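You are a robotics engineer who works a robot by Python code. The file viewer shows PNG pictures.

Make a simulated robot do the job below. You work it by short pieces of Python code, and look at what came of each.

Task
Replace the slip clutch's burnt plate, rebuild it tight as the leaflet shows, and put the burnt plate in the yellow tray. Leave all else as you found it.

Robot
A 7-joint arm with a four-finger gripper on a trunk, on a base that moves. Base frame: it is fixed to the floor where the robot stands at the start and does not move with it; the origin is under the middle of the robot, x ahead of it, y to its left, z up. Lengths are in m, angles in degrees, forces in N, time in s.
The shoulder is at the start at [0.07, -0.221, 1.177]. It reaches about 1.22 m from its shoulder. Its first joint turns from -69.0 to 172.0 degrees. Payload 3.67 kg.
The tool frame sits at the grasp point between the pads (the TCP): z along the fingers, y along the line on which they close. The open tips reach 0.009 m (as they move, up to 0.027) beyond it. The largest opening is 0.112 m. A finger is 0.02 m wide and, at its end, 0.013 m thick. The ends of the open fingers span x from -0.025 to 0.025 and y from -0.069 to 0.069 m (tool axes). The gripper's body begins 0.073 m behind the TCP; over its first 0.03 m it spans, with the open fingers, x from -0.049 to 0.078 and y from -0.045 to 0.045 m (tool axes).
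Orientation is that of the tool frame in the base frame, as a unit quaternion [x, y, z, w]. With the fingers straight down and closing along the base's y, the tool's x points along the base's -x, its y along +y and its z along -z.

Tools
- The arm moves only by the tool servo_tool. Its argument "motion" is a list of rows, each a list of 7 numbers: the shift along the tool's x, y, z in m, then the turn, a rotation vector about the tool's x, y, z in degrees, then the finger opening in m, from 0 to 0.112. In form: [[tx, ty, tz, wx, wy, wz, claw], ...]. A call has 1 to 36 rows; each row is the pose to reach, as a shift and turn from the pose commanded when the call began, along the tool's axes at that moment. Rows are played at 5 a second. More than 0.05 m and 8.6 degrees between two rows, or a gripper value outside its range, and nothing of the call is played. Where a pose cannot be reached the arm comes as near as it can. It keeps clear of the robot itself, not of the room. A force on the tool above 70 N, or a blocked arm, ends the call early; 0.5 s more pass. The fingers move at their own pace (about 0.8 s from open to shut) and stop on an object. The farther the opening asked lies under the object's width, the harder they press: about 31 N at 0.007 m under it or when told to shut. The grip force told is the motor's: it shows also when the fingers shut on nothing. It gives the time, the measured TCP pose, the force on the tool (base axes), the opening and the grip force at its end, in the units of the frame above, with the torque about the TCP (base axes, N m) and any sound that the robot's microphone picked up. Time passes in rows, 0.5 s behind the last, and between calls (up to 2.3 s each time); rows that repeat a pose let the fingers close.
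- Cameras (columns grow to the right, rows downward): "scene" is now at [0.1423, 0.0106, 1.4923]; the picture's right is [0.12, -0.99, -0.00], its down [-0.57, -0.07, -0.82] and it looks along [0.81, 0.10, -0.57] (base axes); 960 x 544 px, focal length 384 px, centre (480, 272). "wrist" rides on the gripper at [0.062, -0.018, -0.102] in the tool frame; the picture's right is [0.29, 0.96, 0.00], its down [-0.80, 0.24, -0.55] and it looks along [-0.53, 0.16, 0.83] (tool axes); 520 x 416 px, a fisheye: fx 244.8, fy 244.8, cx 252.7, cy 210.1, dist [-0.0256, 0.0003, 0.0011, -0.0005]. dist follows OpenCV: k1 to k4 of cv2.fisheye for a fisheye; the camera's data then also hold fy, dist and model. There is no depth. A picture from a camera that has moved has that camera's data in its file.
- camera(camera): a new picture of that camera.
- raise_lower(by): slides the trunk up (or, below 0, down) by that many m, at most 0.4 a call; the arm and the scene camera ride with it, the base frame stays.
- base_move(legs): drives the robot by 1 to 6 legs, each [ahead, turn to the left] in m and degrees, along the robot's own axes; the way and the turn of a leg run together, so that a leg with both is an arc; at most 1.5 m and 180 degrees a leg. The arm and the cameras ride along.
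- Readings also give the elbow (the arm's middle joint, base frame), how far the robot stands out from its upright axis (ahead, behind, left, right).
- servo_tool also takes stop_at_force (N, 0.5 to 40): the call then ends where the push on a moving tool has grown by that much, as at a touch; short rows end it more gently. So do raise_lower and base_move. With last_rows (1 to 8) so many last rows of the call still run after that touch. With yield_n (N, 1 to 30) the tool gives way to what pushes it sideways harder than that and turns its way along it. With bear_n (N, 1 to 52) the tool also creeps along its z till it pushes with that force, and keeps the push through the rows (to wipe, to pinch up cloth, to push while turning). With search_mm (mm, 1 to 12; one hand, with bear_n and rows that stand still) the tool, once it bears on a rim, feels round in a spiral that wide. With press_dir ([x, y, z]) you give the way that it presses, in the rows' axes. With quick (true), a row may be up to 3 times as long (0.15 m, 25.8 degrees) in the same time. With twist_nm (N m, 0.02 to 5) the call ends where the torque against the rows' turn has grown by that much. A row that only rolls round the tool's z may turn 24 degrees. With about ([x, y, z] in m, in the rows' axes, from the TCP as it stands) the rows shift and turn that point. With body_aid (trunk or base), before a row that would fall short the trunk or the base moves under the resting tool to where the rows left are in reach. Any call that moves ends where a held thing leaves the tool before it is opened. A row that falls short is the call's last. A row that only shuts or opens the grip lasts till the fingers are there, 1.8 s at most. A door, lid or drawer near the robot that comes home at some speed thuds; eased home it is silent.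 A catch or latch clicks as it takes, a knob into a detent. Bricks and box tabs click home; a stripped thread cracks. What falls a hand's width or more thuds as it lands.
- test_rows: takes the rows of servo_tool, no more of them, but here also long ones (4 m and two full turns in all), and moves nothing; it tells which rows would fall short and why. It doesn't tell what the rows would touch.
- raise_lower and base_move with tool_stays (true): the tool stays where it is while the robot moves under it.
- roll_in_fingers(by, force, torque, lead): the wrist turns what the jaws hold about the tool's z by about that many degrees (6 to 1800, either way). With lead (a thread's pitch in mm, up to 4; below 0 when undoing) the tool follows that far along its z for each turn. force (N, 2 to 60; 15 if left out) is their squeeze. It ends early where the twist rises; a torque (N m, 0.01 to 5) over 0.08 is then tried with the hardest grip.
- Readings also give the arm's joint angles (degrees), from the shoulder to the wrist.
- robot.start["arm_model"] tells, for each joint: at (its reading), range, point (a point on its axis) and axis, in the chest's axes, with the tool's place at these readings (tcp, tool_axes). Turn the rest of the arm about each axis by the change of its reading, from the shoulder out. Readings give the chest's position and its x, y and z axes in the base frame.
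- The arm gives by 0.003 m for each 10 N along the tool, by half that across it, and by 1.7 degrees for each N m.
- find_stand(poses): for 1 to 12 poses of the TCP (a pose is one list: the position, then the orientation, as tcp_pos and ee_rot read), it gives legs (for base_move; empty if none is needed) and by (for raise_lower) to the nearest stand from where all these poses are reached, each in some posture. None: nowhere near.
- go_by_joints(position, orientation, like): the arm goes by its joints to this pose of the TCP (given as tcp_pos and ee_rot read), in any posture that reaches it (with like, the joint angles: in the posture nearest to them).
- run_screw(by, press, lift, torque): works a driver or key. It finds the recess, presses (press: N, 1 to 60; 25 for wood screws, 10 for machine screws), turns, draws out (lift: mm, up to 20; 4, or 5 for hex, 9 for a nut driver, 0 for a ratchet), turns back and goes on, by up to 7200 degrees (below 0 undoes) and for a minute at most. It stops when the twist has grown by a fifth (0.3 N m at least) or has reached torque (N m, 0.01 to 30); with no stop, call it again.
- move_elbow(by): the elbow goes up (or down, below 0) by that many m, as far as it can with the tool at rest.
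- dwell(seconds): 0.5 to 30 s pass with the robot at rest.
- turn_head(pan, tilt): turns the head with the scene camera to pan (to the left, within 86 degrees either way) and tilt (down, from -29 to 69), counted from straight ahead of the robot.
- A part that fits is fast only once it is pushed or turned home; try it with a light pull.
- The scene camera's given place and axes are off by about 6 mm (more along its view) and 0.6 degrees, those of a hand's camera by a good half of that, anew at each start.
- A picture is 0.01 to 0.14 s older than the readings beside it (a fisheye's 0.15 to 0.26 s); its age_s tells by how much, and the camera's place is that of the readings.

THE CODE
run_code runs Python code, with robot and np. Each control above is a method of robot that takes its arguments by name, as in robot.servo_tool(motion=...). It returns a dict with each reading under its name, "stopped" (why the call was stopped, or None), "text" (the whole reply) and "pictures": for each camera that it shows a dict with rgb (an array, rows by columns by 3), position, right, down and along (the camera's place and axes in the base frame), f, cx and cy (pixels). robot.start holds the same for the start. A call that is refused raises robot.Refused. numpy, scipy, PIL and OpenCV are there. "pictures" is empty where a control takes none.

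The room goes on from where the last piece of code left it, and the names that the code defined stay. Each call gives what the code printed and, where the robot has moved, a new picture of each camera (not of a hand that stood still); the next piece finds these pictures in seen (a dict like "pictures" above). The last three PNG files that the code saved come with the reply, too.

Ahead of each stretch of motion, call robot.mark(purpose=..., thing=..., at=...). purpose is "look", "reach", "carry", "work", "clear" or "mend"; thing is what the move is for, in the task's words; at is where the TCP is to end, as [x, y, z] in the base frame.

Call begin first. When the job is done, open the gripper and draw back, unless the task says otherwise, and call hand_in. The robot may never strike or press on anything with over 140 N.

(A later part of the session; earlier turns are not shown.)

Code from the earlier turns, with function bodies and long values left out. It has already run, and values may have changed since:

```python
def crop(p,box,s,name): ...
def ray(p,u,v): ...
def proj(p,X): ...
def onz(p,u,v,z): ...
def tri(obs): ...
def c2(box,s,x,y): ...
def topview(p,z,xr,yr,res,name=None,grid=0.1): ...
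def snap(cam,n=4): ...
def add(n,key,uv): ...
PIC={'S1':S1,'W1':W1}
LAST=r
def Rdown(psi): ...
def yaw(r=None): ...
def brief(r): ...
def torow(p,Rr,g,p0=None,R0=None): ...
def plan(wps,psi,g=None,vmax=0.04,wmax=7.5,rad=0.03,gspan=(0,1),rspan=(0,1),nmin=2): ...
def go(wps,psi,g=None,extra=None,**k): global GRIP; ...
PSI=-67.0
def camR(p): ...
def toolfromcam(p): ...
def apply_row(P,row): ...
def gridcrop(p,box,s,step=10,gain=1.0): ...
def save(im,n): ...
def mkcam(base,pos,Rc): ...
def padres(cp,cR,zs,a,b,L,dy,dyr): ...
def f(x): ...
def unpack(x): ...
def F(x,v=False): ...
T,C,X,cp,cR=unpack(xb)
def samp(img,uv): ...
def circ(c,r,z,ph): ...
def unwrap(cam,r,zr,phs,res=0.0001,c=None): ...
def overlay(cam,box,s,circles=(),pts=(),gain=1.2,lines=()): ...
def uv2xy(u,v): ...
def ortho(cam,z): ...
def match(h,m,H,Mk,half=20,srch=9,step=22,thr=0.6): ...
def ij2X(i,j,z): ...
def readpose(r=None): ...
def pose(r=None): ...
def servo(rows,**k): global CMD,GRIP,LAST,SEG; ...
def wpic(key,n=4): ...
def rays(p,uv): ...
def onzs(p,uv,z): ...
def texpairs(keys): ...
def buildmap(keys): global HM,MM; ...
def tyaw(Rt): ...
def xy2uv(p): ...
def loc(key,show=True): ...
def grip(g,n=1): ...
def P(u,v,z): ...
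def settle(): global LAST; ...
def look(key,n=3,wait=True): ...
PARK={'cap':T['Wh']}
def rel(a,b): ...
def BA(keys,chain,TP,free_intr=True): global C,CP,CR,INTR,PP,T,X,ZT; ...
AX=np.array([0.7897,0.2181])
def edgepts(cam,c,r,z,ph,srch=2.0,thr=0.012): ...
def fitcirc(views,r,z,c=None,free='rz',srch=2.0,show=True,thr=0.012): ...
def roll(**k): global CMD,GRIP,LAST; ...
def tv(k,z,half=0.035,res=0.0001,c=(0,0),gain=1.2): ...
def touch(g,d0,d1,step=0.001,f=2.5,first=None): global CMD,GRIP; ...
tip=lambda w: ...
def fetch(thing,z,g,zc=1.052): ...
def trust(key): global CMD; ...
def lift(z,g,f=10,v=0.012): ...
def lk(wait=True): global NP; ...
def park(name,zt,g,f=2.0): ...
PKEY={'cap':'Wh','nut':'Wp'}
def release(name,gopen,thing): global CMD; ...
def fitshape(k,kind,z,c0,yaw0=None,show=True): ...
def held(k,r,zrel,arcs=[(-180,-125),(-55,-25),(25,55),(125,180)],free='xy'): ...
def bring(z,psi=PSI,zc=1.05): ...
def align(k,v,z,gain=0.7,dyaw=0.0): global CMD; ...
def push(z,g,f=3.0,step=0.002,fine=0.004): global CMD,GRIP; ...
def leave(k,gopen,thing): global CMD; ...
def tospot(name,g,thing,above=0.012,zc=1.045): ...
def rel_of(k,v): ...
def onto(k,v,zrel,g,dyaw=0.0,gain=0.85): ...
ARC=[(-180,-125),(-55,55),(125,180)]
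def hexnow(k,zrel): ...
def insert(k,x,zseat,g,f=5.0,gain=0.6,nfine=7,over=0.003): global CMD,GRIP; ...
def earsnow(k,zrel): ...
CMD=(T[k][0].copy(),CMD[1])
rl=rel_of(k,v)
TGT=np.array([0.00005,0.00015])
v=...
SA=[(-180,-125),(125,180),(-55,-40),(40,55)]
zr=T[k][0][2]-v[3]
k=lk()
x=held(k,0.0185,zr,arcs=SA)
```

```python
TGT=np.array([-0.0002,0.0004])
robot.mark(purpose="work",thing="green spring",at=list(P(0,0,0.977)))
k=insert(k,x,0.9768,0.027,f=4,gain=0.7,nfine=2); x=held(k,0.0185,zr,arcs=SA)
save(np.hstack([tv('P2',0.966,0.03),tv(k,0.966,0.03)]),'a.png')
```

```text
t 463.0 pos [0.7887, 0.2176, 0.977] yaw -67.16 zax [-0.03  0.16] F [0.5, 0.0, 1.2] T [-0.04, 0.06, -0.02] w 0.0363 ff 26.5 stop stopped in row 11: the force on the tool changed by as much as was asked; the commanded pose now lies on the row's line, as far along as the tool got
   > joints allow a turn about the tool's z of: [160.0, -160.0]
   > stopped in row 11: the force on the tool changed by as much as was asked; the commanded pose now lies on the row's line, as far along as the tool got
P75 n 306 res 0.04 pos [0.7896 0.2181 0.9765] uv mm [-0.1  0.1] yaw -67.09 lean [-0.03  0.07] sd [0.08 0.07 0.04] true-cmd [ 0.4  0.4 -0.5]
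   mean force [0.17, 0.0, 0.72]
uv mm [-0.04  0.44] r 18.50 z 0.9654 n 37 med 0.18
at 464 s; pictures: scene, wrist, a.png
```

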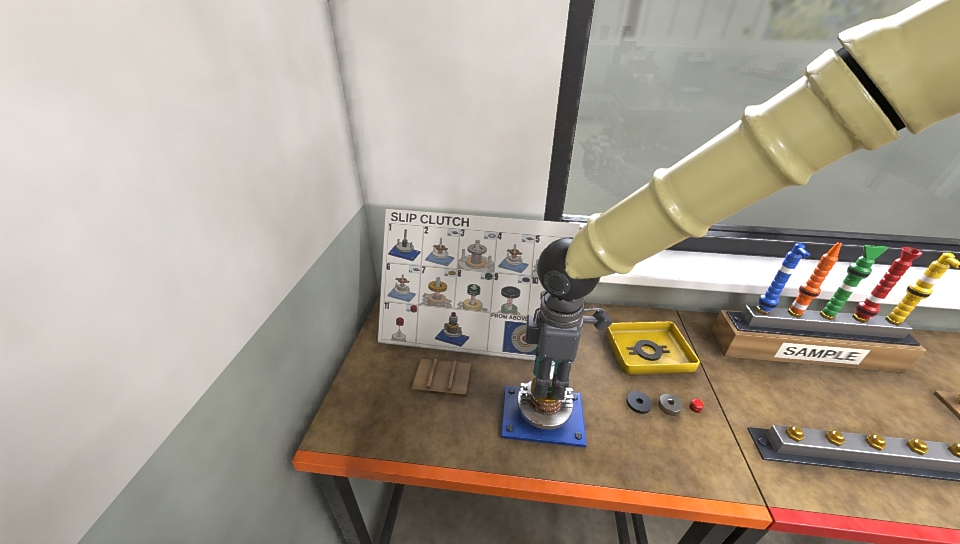

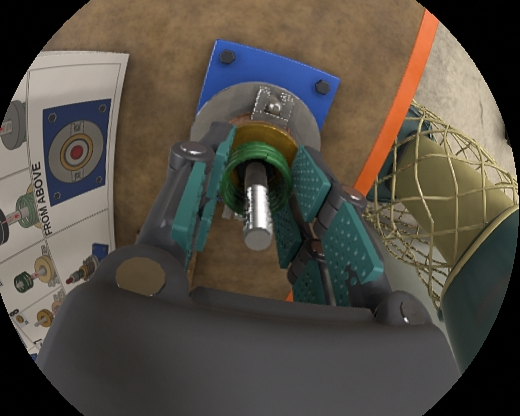

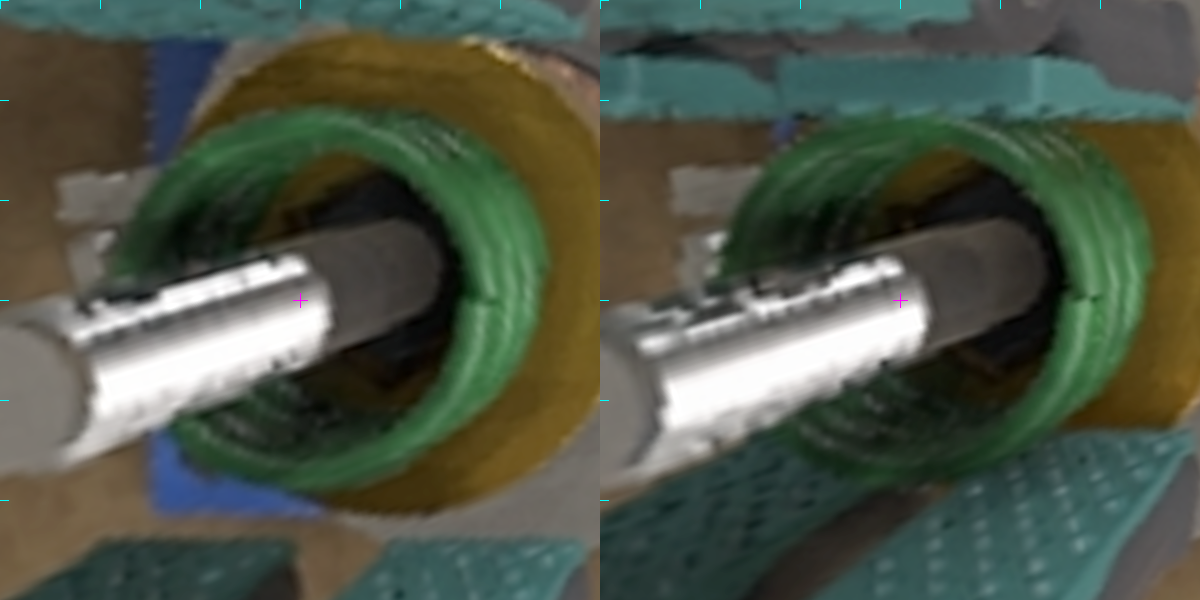

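```python
leave(k,0.050,'green spring')
k=tospot('washer',0.060,'black washer')
vv=held(PKEY['washer'],0.0227,0.021,arcs=ARC,free='xyz'); print(np.round(rel_of(PKEY['washer'],vv)*1000,2))
v=fitcirc([(C[k],ARC)],0.0227,vv[3],c=vv[:2],free='xyz')
assert abs(v[3]-vv[3])<0.0015
k=onto(k,v,0.0208,0.055,gain=0.6)
v=fitcirc([(C[k],ARC)],0.0227,v[3],c=v[:2],free='xyz'); rl=rel_of(k,v); print(np.round(rl*1000,2))
assert 0.0193<rl[2]<0.0225 and np.hypot(*rl[:2])<0.002
grip(0.036)
assert 0.041<LAST['grip_width']<0.046
robot.mark(purpose="carry",thing="black washer",at=list(P(0,0,0.997)))
def bringtop(z,psi):
    u,v=xy2uv(CMD[0]); q=min(1,0.085/np.hypot(u,v))
    go([CMD[0]+[0,0,0.07],P(u*q,v*q,z+0.012),P(0,0,z+0.010),P(0,0,z)],psi,rad=[0.05,0.04,0.012],vmax=0.033,rspan=(0.1,0.7))
bringtop(1.046,CMD[1])
k=lk(); zr=rl[2]; x=held(k,0.0227,zr,arcs=ARC); print(np.round(rel_of(k,x)*1000,2))
h=fitcirc([(C[k],[(-180,180)])],0.0068,x[3],c=x[:2],free='xyr')
save(tv(k,x[3],0.03,0.00007),'a.png')
```

```text
t 464.1 pos [0.789, 0.2165, 0.9767] yaw -67.16 zax [-0.19  0.13] F [0.5, -0.3, -1.2] T [-0.01, -0.04, -0.02] w 0.05 ff 0.1 stop None
   > mean force: [-0.02, -0.48, 0.28]
   > joints allow a turn about the tool's z of: [160.0, -160.0]
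   cmd [0.7896 0.2181 0.9765] read-cmd mm [-0.6 -1.6  0.2]
t 467.0 pos [0.908, 0.0657, 0.8994] yaw -67.25 zax [-0.06 -0.1 ] F [0.1, 0.1, 0.2] T [-0.02, 0.0, 0.02] w 0.0598 ff 0.2 stop None
   > joints allow a turn about the tool's z of: [270.0, -140.0]
   cmd [0.9085 0.0657 0.9   ] read-cmd mm [-0.5 -0.  -0.6]
P76 n 279 res 0.10 pos [0.9085 0.0663 0.8984] uv mm [  50.4 -186.1] yaw -67.15 lean [0.08 0.  ] sd [0.03 0.04 0.03] true-cmd [ 0.1  0.6 -1.5]
uv mm [  50.56 -188.18] r 22.70 z 0.8683 n 72 med 0.20
[ 1.5  -0.39 19.7 ]
uv mm [  50.89 -188.31] r 22.70 z 0.8687 n 69 med 0.19
t 468.8 pos [0.9094, 0.064, 0.892] yaw -67.25 zax [-0.1   0.06] F [-0.1, 0.4, 0.5] T [0.0, 0.0, -0.02] w 0.0555 ff 0.0 stop None
   > joints allow a turn about the tool's z of: [280.0, -140.0]
   cmd [0.9091 0.0651 0.8895] read-cmd mm [ 0.3 -1.1  2.5]
P77 n 262 res 0.11 pos [0.9092 0.0646 0.8904] uv mm [  50.4 -187.9] yaw -67.15 lean [0.08 0.03] sd [0.03 0.04 0.03] true-cmd [ 0.1 -0.5  0.9]
uv mm [  50.58 -188.26] r 22.70 z 0.8685 n 72 med 0.20
[ 0.32 -0.18 21.97]
t 469.8 pos [0.9092, 0.0644, 0.8917] yaw -67.25 zax [-0.1   0.06] F [0.1, 0.1, 0.4] T [0.0, 0.0, 0.01] w 0.0437 ff 20.4 stop None
   > mean force: [-0.33, 0.03, 0.36]
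   > joints allow a turn about the tool's z of: [280.0, -140.0]
   cmd [0.9091 0.0651 0.8895] read-cmd mm [ 0.1 -0.7  2.2]
t 472.8 pos [0.7892, 0.2159, 1.0465] yaw -67.25 zax [-0.1   0.06] F [-0.7, 0.1, -1.7] T [-0.03, 0.04, 0.0] w 0.0437 ff 29.9 stop None
   > joints allow a turn about the tool's z of: [170.0, -160.0]
   cmd [0.7897 0.2181 1.046 ] read-cmd mm [-0.5 -2.2  0.5]
P78 n 478 res 0.03 pos [0.7884 0.2165 1.0478] uv mm [-1.8 -0.9] yaw -67.19 lean [0.   0.12] sd [0.11 0.1  0.05] true-cmd [-1.3 -1.6  1.8]
uv mm [-1.14 -1.63] r 22.70 z 1.0258 n 64 med 0.20
[ 0.74 -0.61 21.97]
uv mm [-1.07 -1.9 ] r 6.27 z 1.0258 n 97 med 0.11
at 473 s; pictures: scene, wrist, a.png
```

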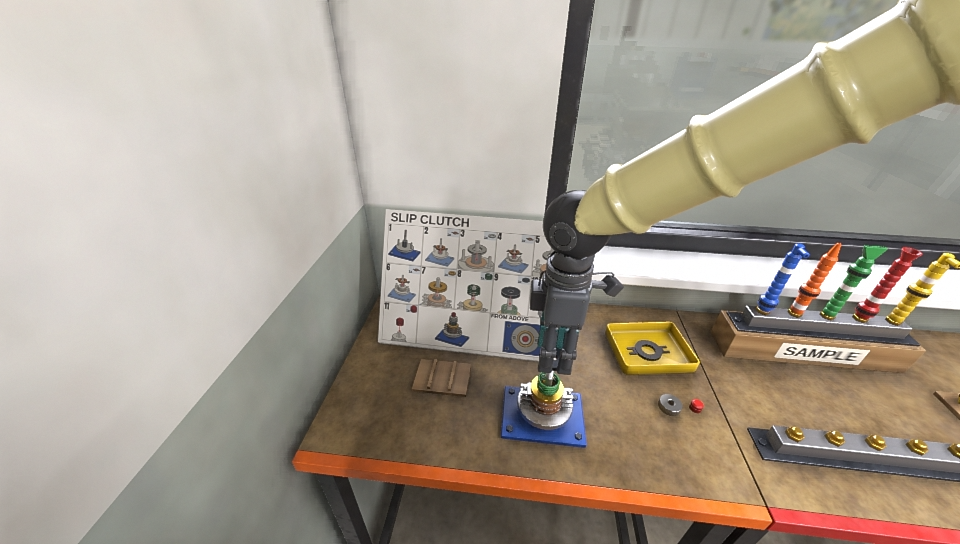

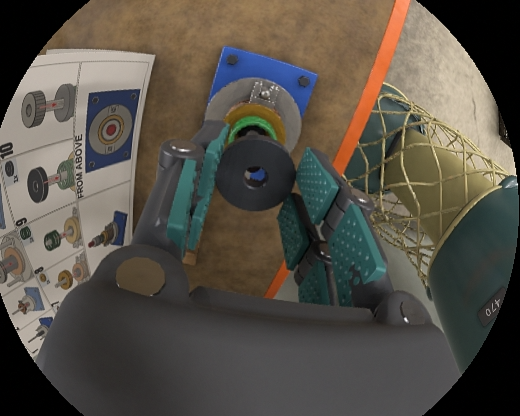

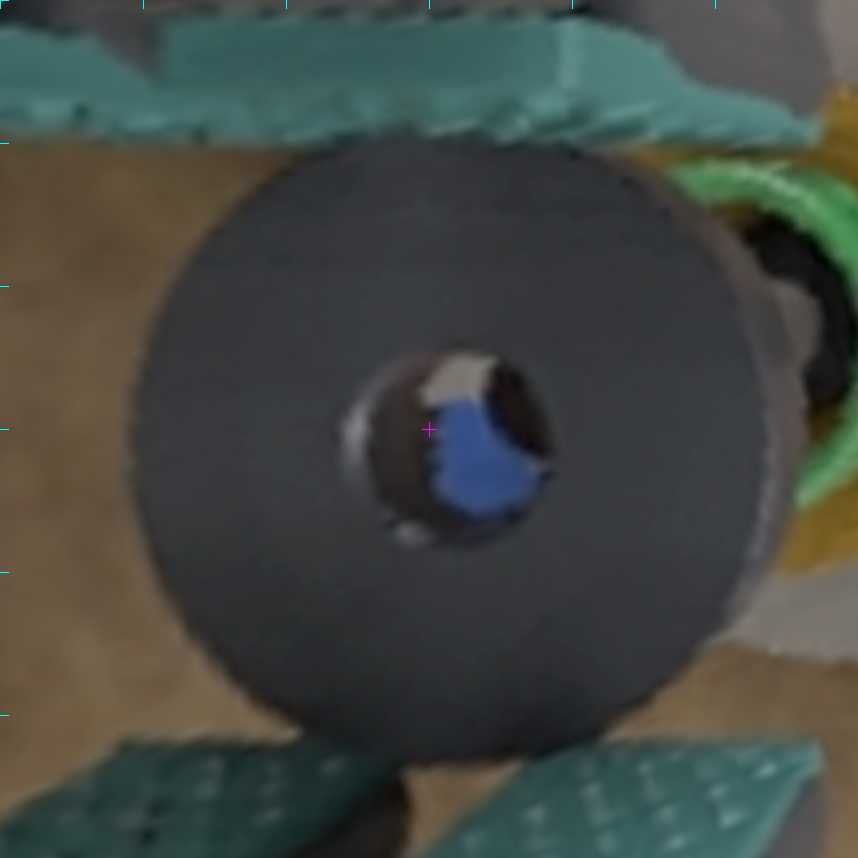

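```python
for kk,z_ in(('Wr',0.0211),('Ws',0.0211),(k,0.0235)):
    x=held(kk,0.0229,z_,arcs=ARC,free='xyr'); print(kk,np.round(rel_of(kk,x)*1000,2))
zr=0.0235
TGT=np.array([0.0,0.0])
off=rel_of(k,x)
def inhand(k,off): 
    c=T[k][0]+T[k][1].apply(off); print('   part uv mm',np.round(xy2uv(c)*1000,2),'z %.4f'%c[2]); return c
align(k,x,1.0415,gain=0.7)
k=lk(); x=inhand(k,off)
```

```text
uv mm [0.01 0.12] r 22.68 z 0.9758 n 61 med 0.22
Wr [ 0.51 -0.45 21.1 ]
uv mm [-0.63  0.7 ] r 22.63 z 1.0278 n 74 med 0.20
Ws [ 0.47 -0.37 21.1 ]
uv mm [-1.41 -0.62] r 22.68 z 1.0243 n 74 med 0.20
P78 [-0.28 -0.33 23.5 ]
t 474.3 pos [0.7888, 0.2184, 1.0427] yaw -67.25 zax [-0.1   0.06] F [0.2, -0.9, -1.4] T [0.02, -0.04, -0.02] w 0.0433 ff 29.8 stop None
   > joints allow a turn about the tool's z of: [170.0, -160.0]
   cmd [0.7892 0.2173 1.0415] read-cmd mm [-0.4  1.1  1.2]
P79 n 459 res 0.03 pos [0.7889 0.2172 1.0425] uv mm [-1.1 -0.6] yaw -67.19 lean [0.   0.12] sd [0.11 0.1  0.05] true-cmd [-0.3 -0.2  1. ]
   part uv mm [-0.73 -0.23] z 1.0190
at 475 s; pictures: scene, wrist
```

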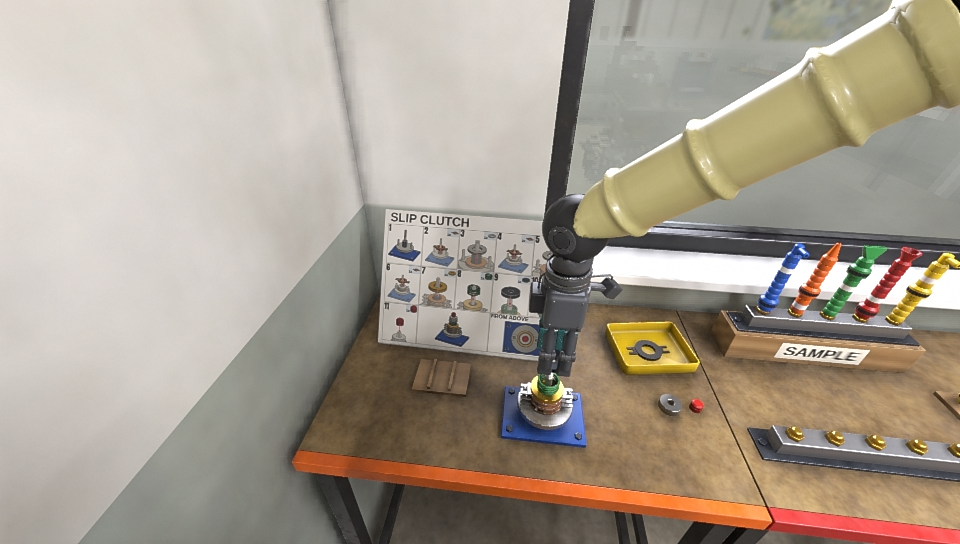

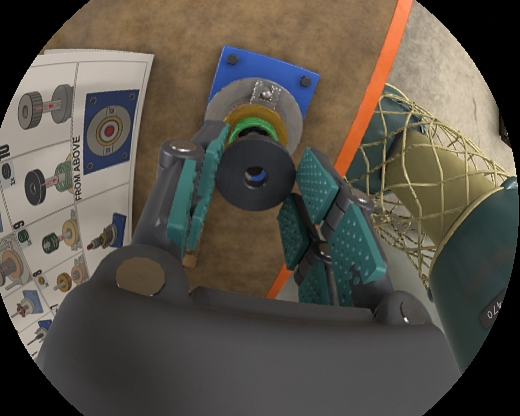

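```python
robot.mark(purpose="work",thing="black washer",at=list(P(0,0,0.999)))
k=insert(k,x,0.9993,0.036,f=5,gain=0.85,nfine=8); x=inhand(k,off)
x=held(k,0.0229,zr,arcs=ARC,free='xyr')
save(tv(k,x[3],0.04,0.0001),'a.png')
```

```text
t 480.2 pos [0.7901, 0.2181, 0.999] yaw -67.25 zax [-0.1   0.06] F [-1.8, 0.5, 0.4] T [0.0, -0.01, 0.03] w 0.0433 ff 29.9 stop stopped in row 25: the force on the tool changed by as much as was asked; the commanded pose now lies on the row's line, as far along as the tool got
   > joints allow a turn about the tool's z of: [160.0, -160.0]
   > stopped in row 25: the force on the tool changed by as much as was asked; the commanded pose now lies on the row's line, as far along as the tool got
P80 n 366 res 0.03 pos [0.7892 0.2179 0.9991] uv mm [-0.6 -0. ] yaw -67.18 lean [0.04 0.08] sd [0.08 0.08 0.04] true-cmd [-0.2  0.3  0.1]
   mean force [-0.17, -0.14, 0.87]
   part uv mm [-0.19  0.29] z 0.9756
uv mm [-0.19  0.23] r 22.68 z 0.9756 n 63 med 0.23
at 481 s; pictures: scene, wrist, a.png
```

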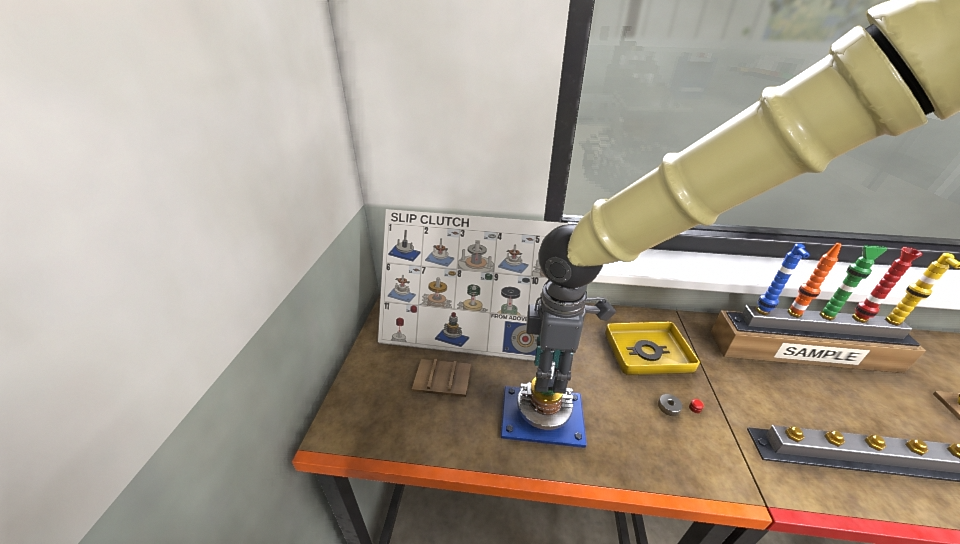

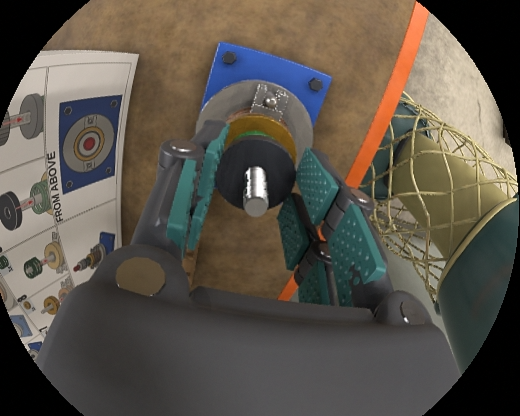

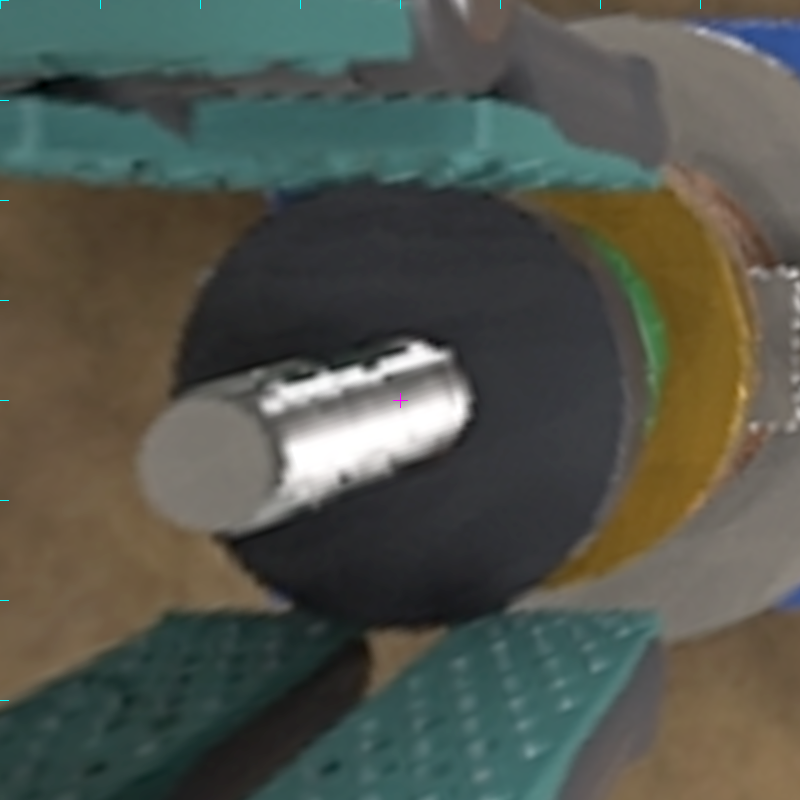

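```python
leave(k,0.056,'black washer')
k=tospot('nut',0.054,'knurled nut',above=0.014)
NARC=[(-180,-125),(-55,55),(125,180)]
vv=held('Wp',0.020,0.0163,arcs=NARC,free='xyr'); print(np.round(rel_of('Wp',vv)*1000,2))
v=fitcirc([(C[k],NARC)],vv[2],vv[3],c=vv[:2],free='xyr')
assert np.linalg.norm(v[:2]-vv[:2])<0.003
k=onto(k,v,0.0163,0.049,gain=0.6)
v=fitcirc([(C[k],NARC)],vv[2],v[3],c=v[:2],free='xyr'); rl=rel_of(k,v); print(np.round(rl*1000,2))
assert 0.0145<rl[2]<0.0185 and np.hypot(*rl[:2])<0.002
grip(0.030)
assert 0.036<LAST['grip_width']<0.041
robot.mark(purpose="carry",thing="knurled nut",at=list(P(0,0,1.0125)))
bringtop(1.044,CMD[1])
k=lk(); zr=rl[2]; x=held(k,vv[2],zr,arcs=NARC,free='xyr'); off=rel_of(k,x); print(np.round(off*1000,2))
save(tv(k,x[3],0.03,0.00007),'a.png')
```

```text
t 481.3 pos [0.7891, 0.2174, 0.9983] yaw -67.25 zax [-0.1   0.06] F [0.5, 0.6, 0.4] T [0.04, 0.02, 0.0] w 0.0557 ff 0.1 stop None
   > mean force: [-0.24, 0.09, -0.11]
   > joints allow a turn about the tool's z of: [160.0, -160.0]
   cmd [0.7892 0.2179 0.9991] read-cmd mm [-0.1 -0.5 -0.8]
t 484.3 pos [0.9323, 0.0127, 0.9025] yaw -67.16 zax [-0.06 -0.1 ] F [-0.8, 1.0, -0.7] T [0.0, 0.02, 0.01] w 0.0538 ff 0.0 stop None
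   > joints allow a turn about the tool's z of: [310.0, -130.0]
   cmd [0.9305 0.0127 0.902 ] read-cmd mm [ 1.8 -0.   0.5]
P81 n 215 res 0.09 pos [0.9311 0.013  0.9016] uv mm [  50.4 -243.9] yaw -67.06 lean [ 0.15 -0.13] sd [0.04 0.03 0.04] true-cmd [ 0.6  0.3 -0.4]
uv mm [  49.9  -244.74] r 19.87 z 0.8717 n 63 med 0.18
[ 0.65 -0.15 16.31]
uv mm [  49.61 -244.6 ] r 20.29 z 0.8717 n 75 med 0.11
t 486.0 pos [0.9326, 0.0115, 0.8886] yaw -67.16 zax [-0.06 -0.1 ] F [-0.8, 0.6, -0.8] T [0.0, 0.02, 0.01] w 0.0487 ff 0.1 stop None
   > joints allow a turn about the tool's z of: [310.0, -130.0]
   cmd [0.9305 0.0124 0.888 ] read-cmd mm [ 2.1 -0.9  0.6]
P82 n 178 res 0.09 pos [0.9323 0.0122 0.8881] uv mm [  51.2 -245.2] yaw -67.03 lean [ 0.13 -0.1 ] sd [0.04 0.03 0.04] true-cmd [ 1.7 -0.2  0.1]
uv mm [  49.69 -244.59] r 20.26 z 0.8717 n 75 med 0.19
[-0.62  1.52 16.41]
t 487.1 pos [0.9325, 0.011, 0.8902] yaw -67.16 zax [-0.06 -0.1 ] F [0.2, -0.2, -0.3] T [0.01, -0.03, 0.03] w 0.0373 ff 21.6 stop None
   > mean force: [-0.16, 0.11, -0.02]
   > joints allow a turn about the tool's z of: [310.0, -130.0]
   cmd [0.9305 0.0124 0.888 ] read-cmd mm [ 2.  -1.4  2.2]
t 490.3 pos [0.79, 0.2182, 1.0455] yaw -67.16 zax [ 0. -0.] F [-0.6, -0.4, -1.8] T [0.0, 0.01, 0.01] w 0.0373 ff 30.3 stop None
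   > joints allow a turn about the tool's z of: [160.0, -160.0]
   cmd [0.7897 0.2181 1.044 ] read-cmd mm [0.3 0.1 1.5]
P83 n 465 res 0.03 pos [0.7887 0.2177 1.0456] uv mm [-1.1  0. ] yaw -67.08 lean [ 0.09 -0.05] sd [0.11 0.1  0.05] true-cmd [-1.  -0.4  1.6]
uv mm [-1.18  0.84] r 19.89 z 1.0292 n 68 med 0.20
[-0.84  0.07 16.41]
at 491 s; pictures: scene, wrist, a.png
```

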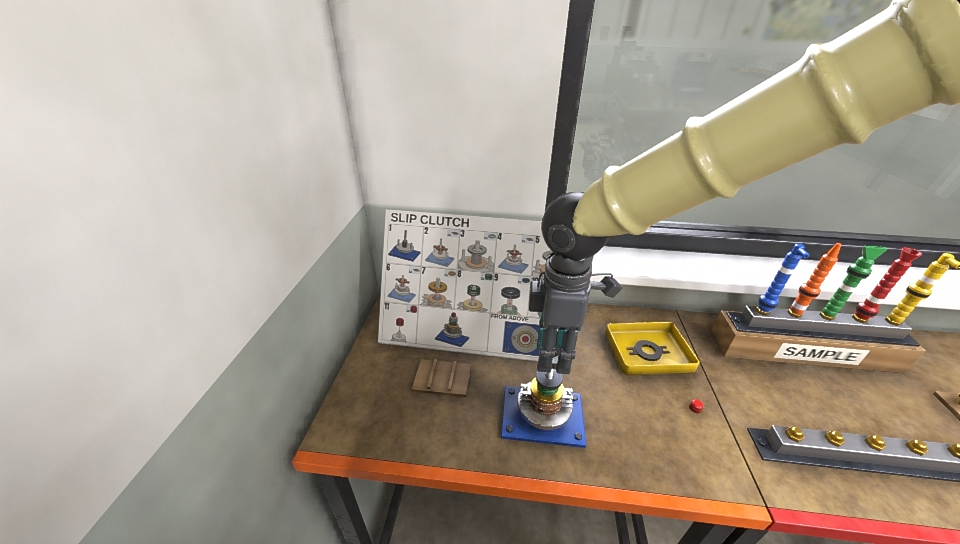

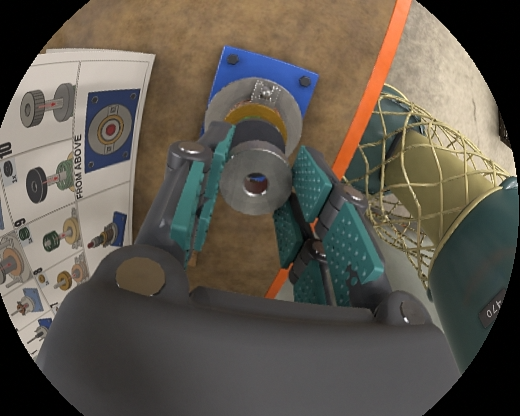

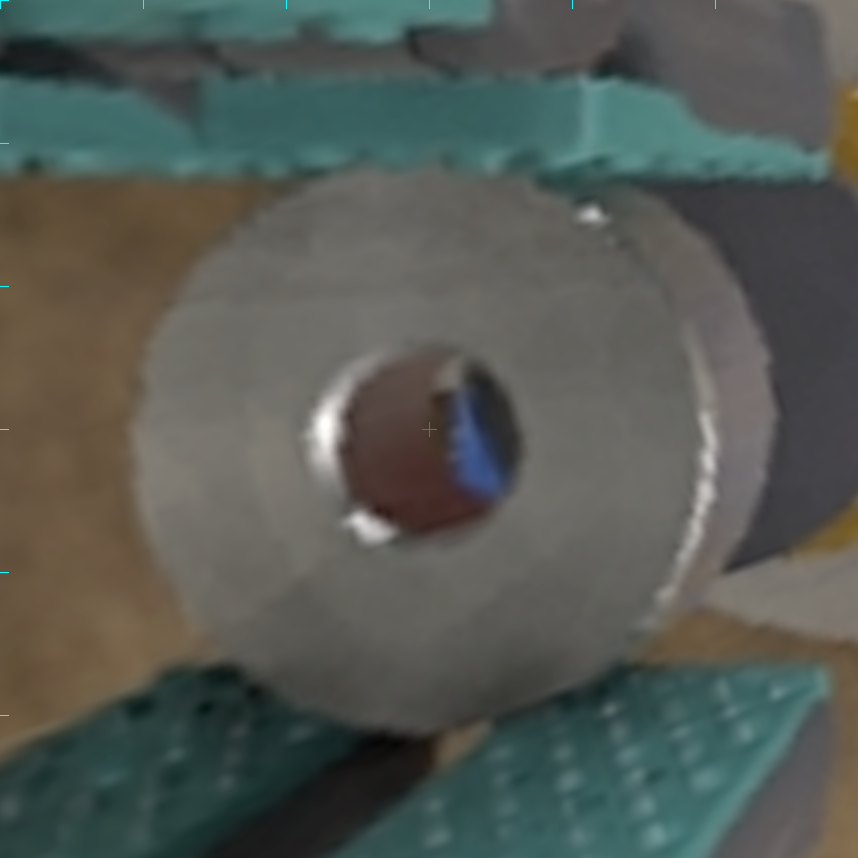

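```python
off=np.array([-0.00065,-0.0001,0.0164]); x=inhand(k,off)
align(k,x,1.039,gain=0.75)
k=lk(); x=inhand(k,off)
if np.linalg.norm(x[:2]-AX)>0.0009:
    align(k,x,T[k][0][2]-0.001,gain=0.7); k=lk(); x=inhand(k,off)
if np.linalg.norm(x[:2]-AX)<0.0009:
    robot.mark(purpose="work",thing="knurled nut",at=list(P(0,0,1.0125)))
    k=insert(k,x,1.0124,0.030,f=5,gain=0.6,nfine=7); x=inhand(k,off)
save(tv(k,x[2],0.04,0.0001),'a.png')
```

```text
part uv mm [-1.01  0.66] z 1.0292
t 491.9 pos [0.7906, 0.215, 1.0385] yaw -67.16 zax [ 0. -0.] F [-0.1, 0.6, -1.6] T [0.0, 0.03, -0.04] w 0.0373 ff 30.2 stop None
   > joints allow a turn about the tool's z of: [160.0, -160.0]
   cmd [0.7895 0.2175 1.039 ] read-cmd mm [ 1.1 -2.5 -0.5]
P84 n 449 res 0.03 pos [0.7903 0.2164 1.0387] uv mm [-0.1 -1.8] yaw -67.09 lean [ 0.09 -0.06] sd [0.1  0.09 0.05] true-cmd [ 0.7 -1.1 -0.3]
   part uv mm [-0.03 -1.17] z 1.0223
t 493.2 pos [0.7906, 0.2172, 1.0375] yaw -67.16 zax [-0.06 -0.1 ] F [-0.7, -0.1, -1.4] T [0.02, 0.0, 0.0] w 0.0373 ff 30.3 stop None
   > joints allow a turn about the tool's z of: [160.0, -160.0]
   cmd [0.79   0.2172 1.0377] read-cmd mm [ 0.6  0.  -0.2]
P85 n 444 res 0.03 pos [0.7905 0.2178 1.0377] uv mm [ 0.6 -0.6] yaw -67.08 lean [ 0.09 -0.06] sd [0.1  0.09 0.05] true-cmd [0.6 0.6 0.1]
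   part uv mm [ 0.75 -0.01] z 1.0213
t 497.6 pos [0.789, 0.2177, 1.0122] yaw -67.00 zax [ 0. -0.] F [-2.1, 0.5, -1.9] T [-0.01, 0.0, -0.02] w 0.0373 ff 30.0 stop stopped in row 17: the force on the tool changed by as much as was asked; the commanded pose now lies on the row's line, as far along as the tool got
   > joints allow a turn about the tool's z of: [160.0, -160.0]
   > stopped in row 17: the force on the tool changed by as much as was asked; the commanded pose now lies on the row's line, as far along as the tool got
P86 n 385 res 0.03 pos [0.7893 0.2181 1.0124] uv mm [-0.3  0.2] yaw -67.07 lean [ 0.06 -0.02] sd [0.09 0.08 0.04] true-cmd [-0.8  0.5  0.2]
   mean force [-2.29, 1.56, -1.03]
   part uv mm [-0.2  0.8] z 0.9960
at 498 s; pictures: scene, wrist, a.png
```

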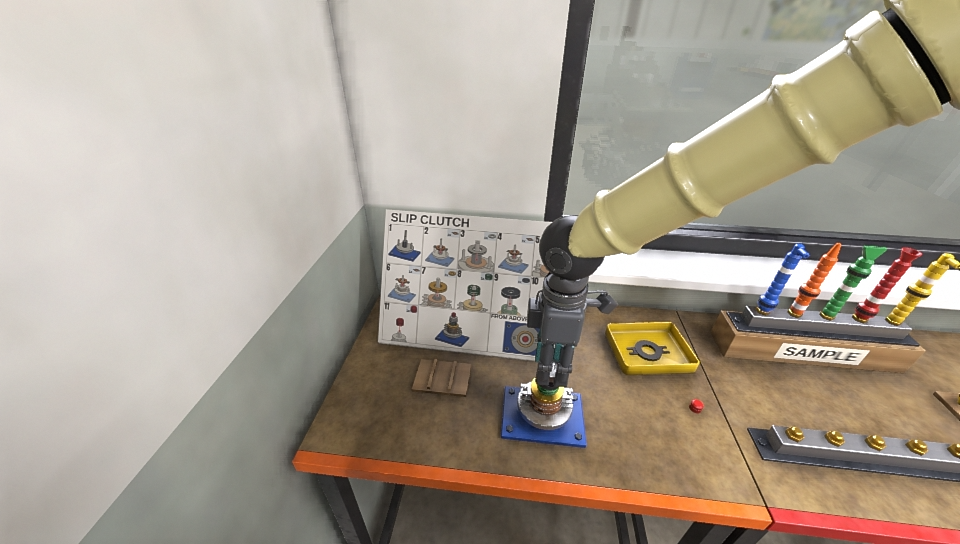

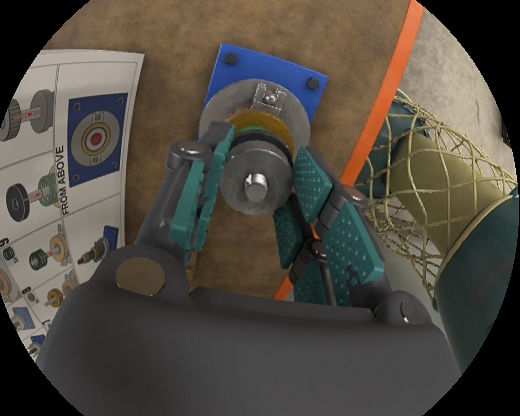

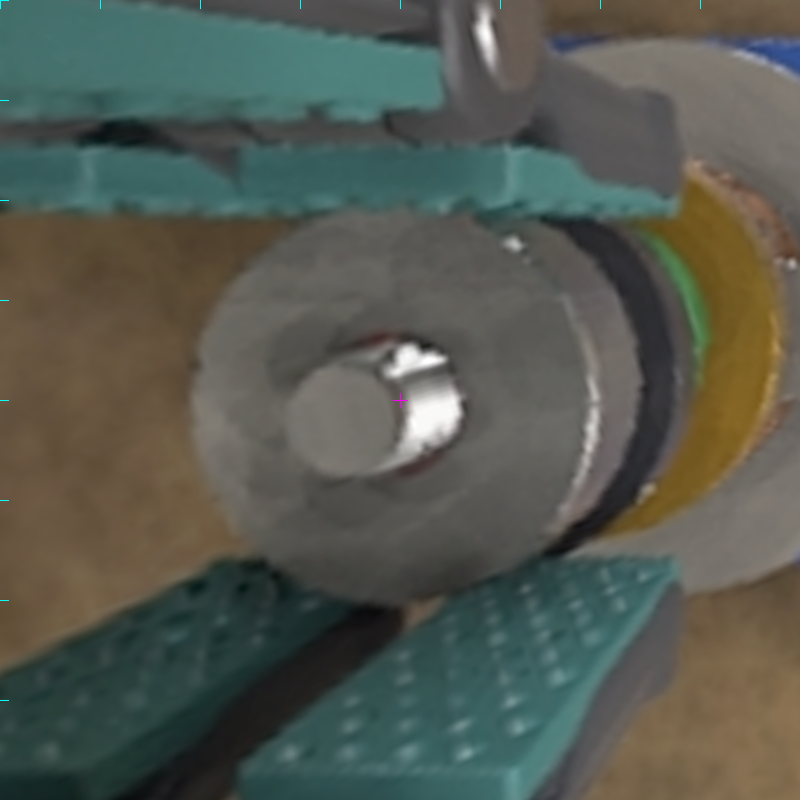

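```python
robot.mark(purpose="work",thing="knurled nut",at=list(P(0,0,1.0064)))
r=roll(by=360,force=20,lead=2.0)
k=lk()
def nutz(k,z0):
    a=tyaw(T[k][1])-PSI
    v=fitcirc([(C[k],[(a-180,a+180)])],0.0203,z0,free='xyz')
    w=fitcirc([(C[k],[(a+100,a+260)])],0.020,z0,free='z'); return w[3]
nutz(k,0.994)
save(gridcrop(PIC[k],(170,30,350,230),5,0,1.2),'a.png')
```

```text
t 527.4 pos [0.7887, 0.2182, 1.0113] yaw -67.25 zax [-0.41 -0.83] F [0.0, -0.4, 0.2] T [0.01, -0.01, -0.01] w 0.0554 ff 0.1 stop None
   > mean force: [-0.15, 0.22, 0.02]
   > fingers rolled: 360.0
   > strokes: 4
{'mean force': [-0.15, 0.22, 0.02], 'fingers rolled': 360.0, 'strokes': 4}
P87 n 382 res 0.03 pos [0.7891 0.2194 1.0104] uv mm [-0.   1.4] yaw -67.24 lean [-0.34 -0.81] sd [0.09 0.08 0.04] true-cmd [ 0.4  1.2 -0.9]
uv mm [-0.13  0.14] r 20.30 z 0.9948 n 97 med 0.19
uv mm [0. 0.] r 20.00 z 0.9956 n 54 med 0.10
at 528 s; pictures: scene, wrist, a.png
```

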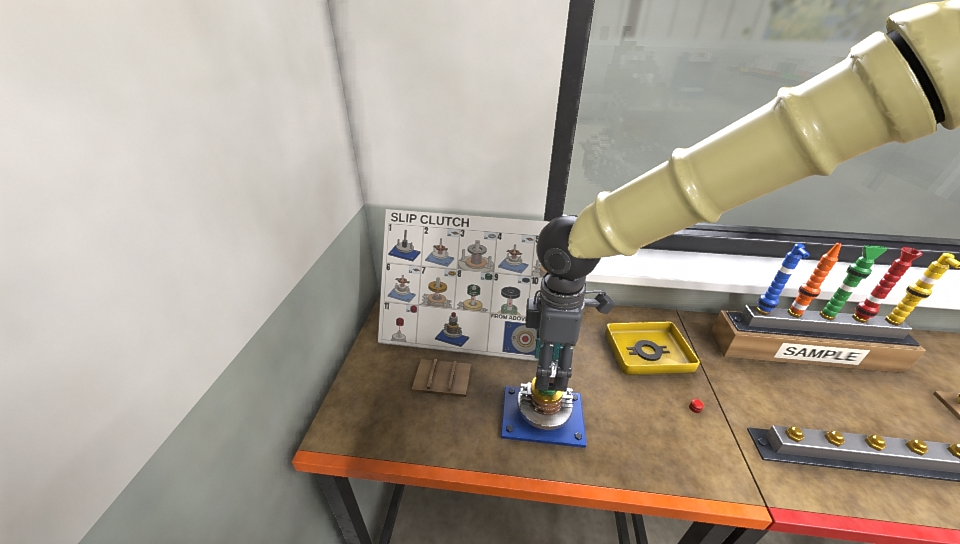

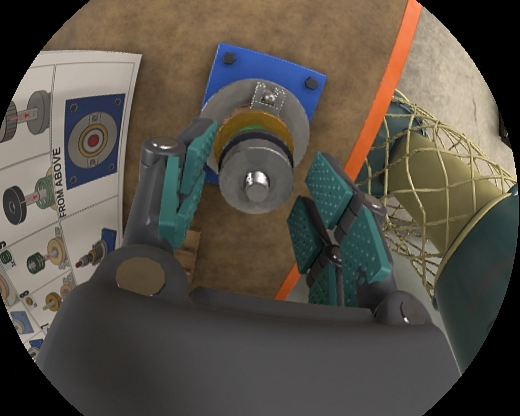

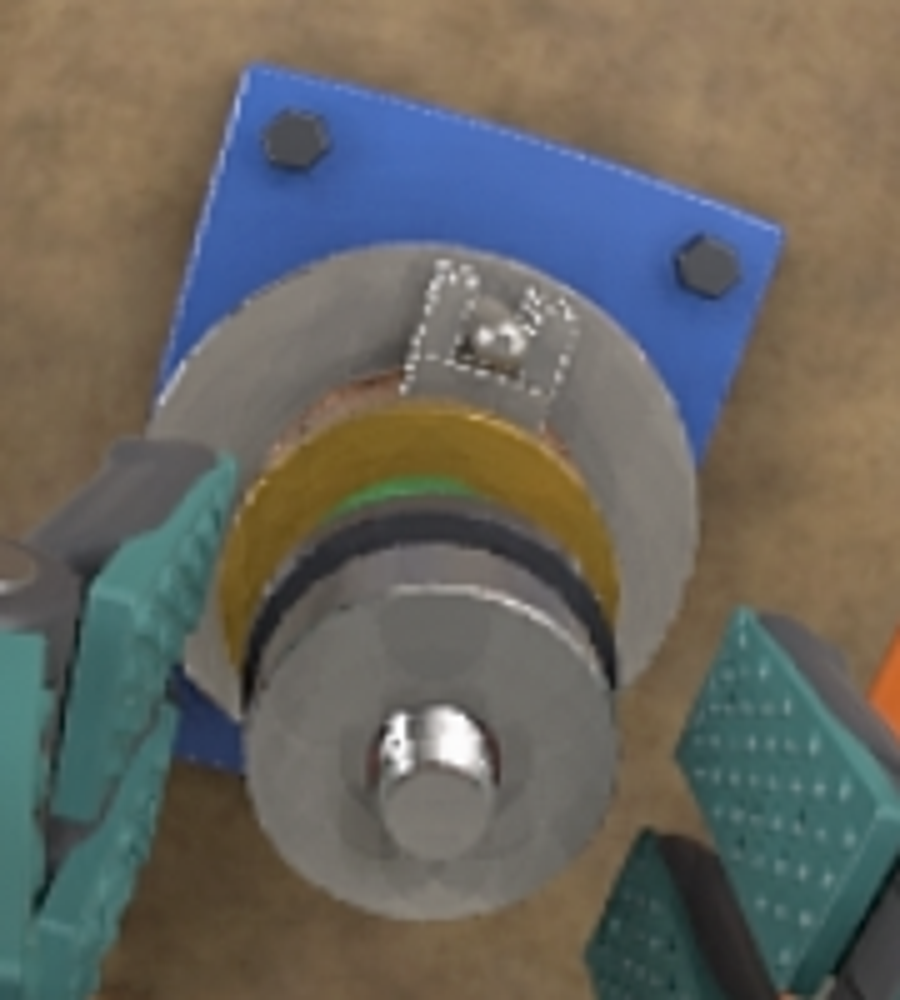

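```python
nutz('P86',0.996); nutz('Wj',0.990); nutz('Wk',0.992)
trust(k); GRIP=0.0554
go([P(0,0.0003,1.0115)],PSI,0.047,nmin=1)
r=roll(by=360,force=20,lead=2.0)
k=lk(); nutz(k,0.9936)
save(gridcrop(PIC[k],(170,30,350,230),5,0,1.2),'a.png')
```

```text
uv mm [-0.45  0.54] r 20.30 z 0.9958 n 97 med 0.29
uv mm [0. 0.] r 20.00 z 0.9974 n 52 med 0.24
uv mm [-0.36  0.28] r 20.30 z 0.9893 n 108 med 0.22
uv mm [0. 0.] r 20.00 z 0.9902 n 53 med 0.20
uv mm [0.02 0.13] r 20.30 z 0.9914 n 106 med 0.21
uv mm [0. 0.] r 20.00 z 0.9921 n 54 med 0.20
t 528.8 pos [0.79, 0.2176, 1.0117] yaw -67.16 zax [0.19 0.29] F [0.5, -0.1, 0.6] T [0.0, 0.01, 0.02] w 0.0466 ff 0.0 stop None
   > joints allow a turn about the tool's z of: [180.0, -160.0]
   cmd [0.7896 0.2184 1.0115] read-cmd mm [ 0.4 -0.8  0.2]
t 557.5 pos [0.7889, 0.2172, 1.0101] yaw -67.73 zax [ 0.51 -0.07] F [0.0, 0.2, -0.2] T [0.03, 0.0, 0.02] w 0.0567 ff 0.0 stop None
   > mean force: [-0.22, 0.1, 0.17]
   > fingers rolled: 360.0
   > strokes: 4
{'mean force': [-0.22, 0.1, 0.17], 'fingers rolled': 360.0, 'strokes': 4}
P88 n 377 res 0.04 pos [0.7891 0.2182 1.0095] uv mm [-0.5  0.3] yaw -67.75 lean [ 0.48 -0.07] sd [0.09 0.09 0.04] true-cmd [ 0.2  1.  -0.6]
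uv mm [-0.12  0.21] r 20.30 z 0.9931 n 104 med 0.20
uv mm [0. 0.] r 20.00 z 0.9939 n 54 med 0.20
at 558 s; pictures: scene, wrist, a.png
```

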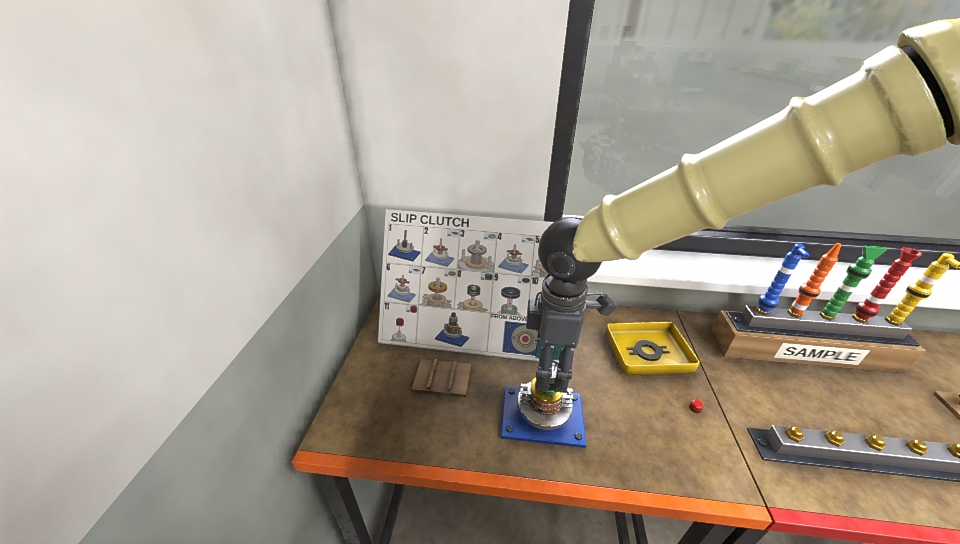

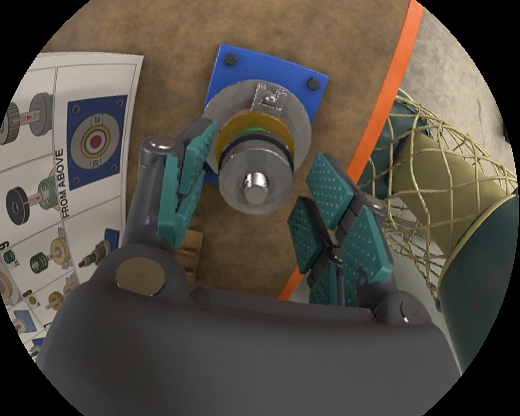

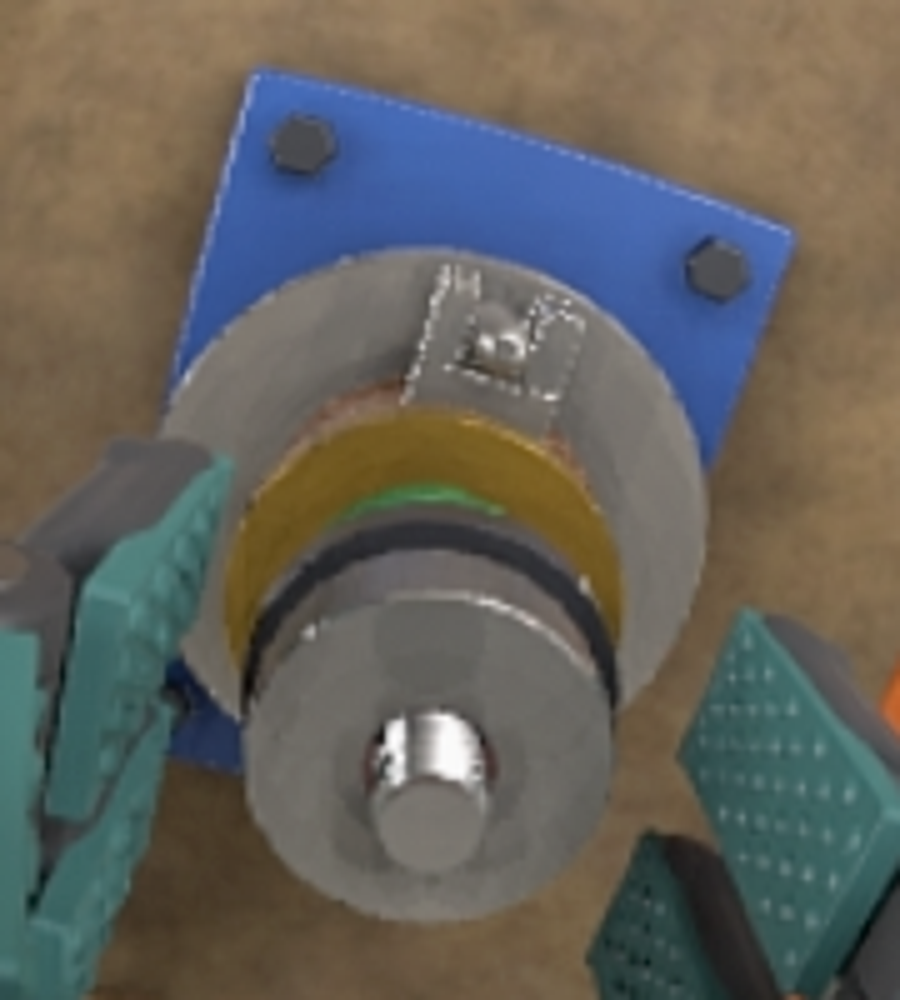

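```python
r=roll(by=900,force=20,lead=1.75); print(r['text'])
k=lk(); nutz(k,0.9905)
save(gridcrop(PIC[k],(170,30,350,230),5,0,1.2),'a.png')
```

```text
t 623.8 pos [0.7888, 0.2174, 1.0045] yaw 2.64 zax [0.8  0.02] F [-0.4, 0.6, -0.3] T [-0.01, 0.02, -0.04] w 0.0556 ff 0.0 stop it turns too hard, or the strokes slip, at about 0.81 N m
   > mean force: [0.09, -0.48, 0.04]
   > fingers rolled: 768.0
   > strokes: 8
   > stopped: it turns too hard, or the strokes slip, at about 0.81 N m
{'mean force': [0.09, -0.48, 0.04], 'fingers rolled': 768.0, 'strokes': 8}
t: 623.8
tcp_pos: [0.7888, 0.2174, 1.0045]
ee_rot: [1.0, 0.023, 0.007, 0.0]
contact_force: [-0.4, 0.6, -0.3]
mean force: [0.09, -0.48, 0.04]
wrist_torque: [-0.01, 0.02, -0.04]
grip_width: 0.0556
finger_force: 0.0
joint angles: [129.6, 29.8, 50.7, 123.2, -68.4, -59.8, -84.1]
elbow: [0.8087, -0.2014, 1.4592]
trunk travel left (down, up): [-0.627, 0.213]
robot x, y, heading: [0.2258, 0.0467, 22.7]
stands out: [0.673, 0.28, 0.3, 0.549]
chest position: [0.2258, 0.045, 1.1786]
chest axes: [[0.9218, 0.3877, -0.0002], [-0.3877, 0.9218, 0.0003], [0.0003, -0.0002, 1.0]]
head pan, tilt: [6.9, 35.1]
fingers rolled: 768.0
strokes: 8
stopped: it turns too hard, or the strokes slip, at about 0.81 N m
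P89 n 832 res 0.09 pos [0.7895 0.2192 1.0047] uv mm [0.2 1.1] yaw 2.52 lean [0.8  0.02] sd [0.06 0.04 0.03] true-cmd [0.7 1.8 0.2]
uv mm [-1.26  0.48] r 20.30 z 0.9864 n 107 med 0.19
uv mm [0. 0.] r 20.00 z 0.9887 n 54 med 0.40
at 624 s; pictures: scene, wrist, a.png
```

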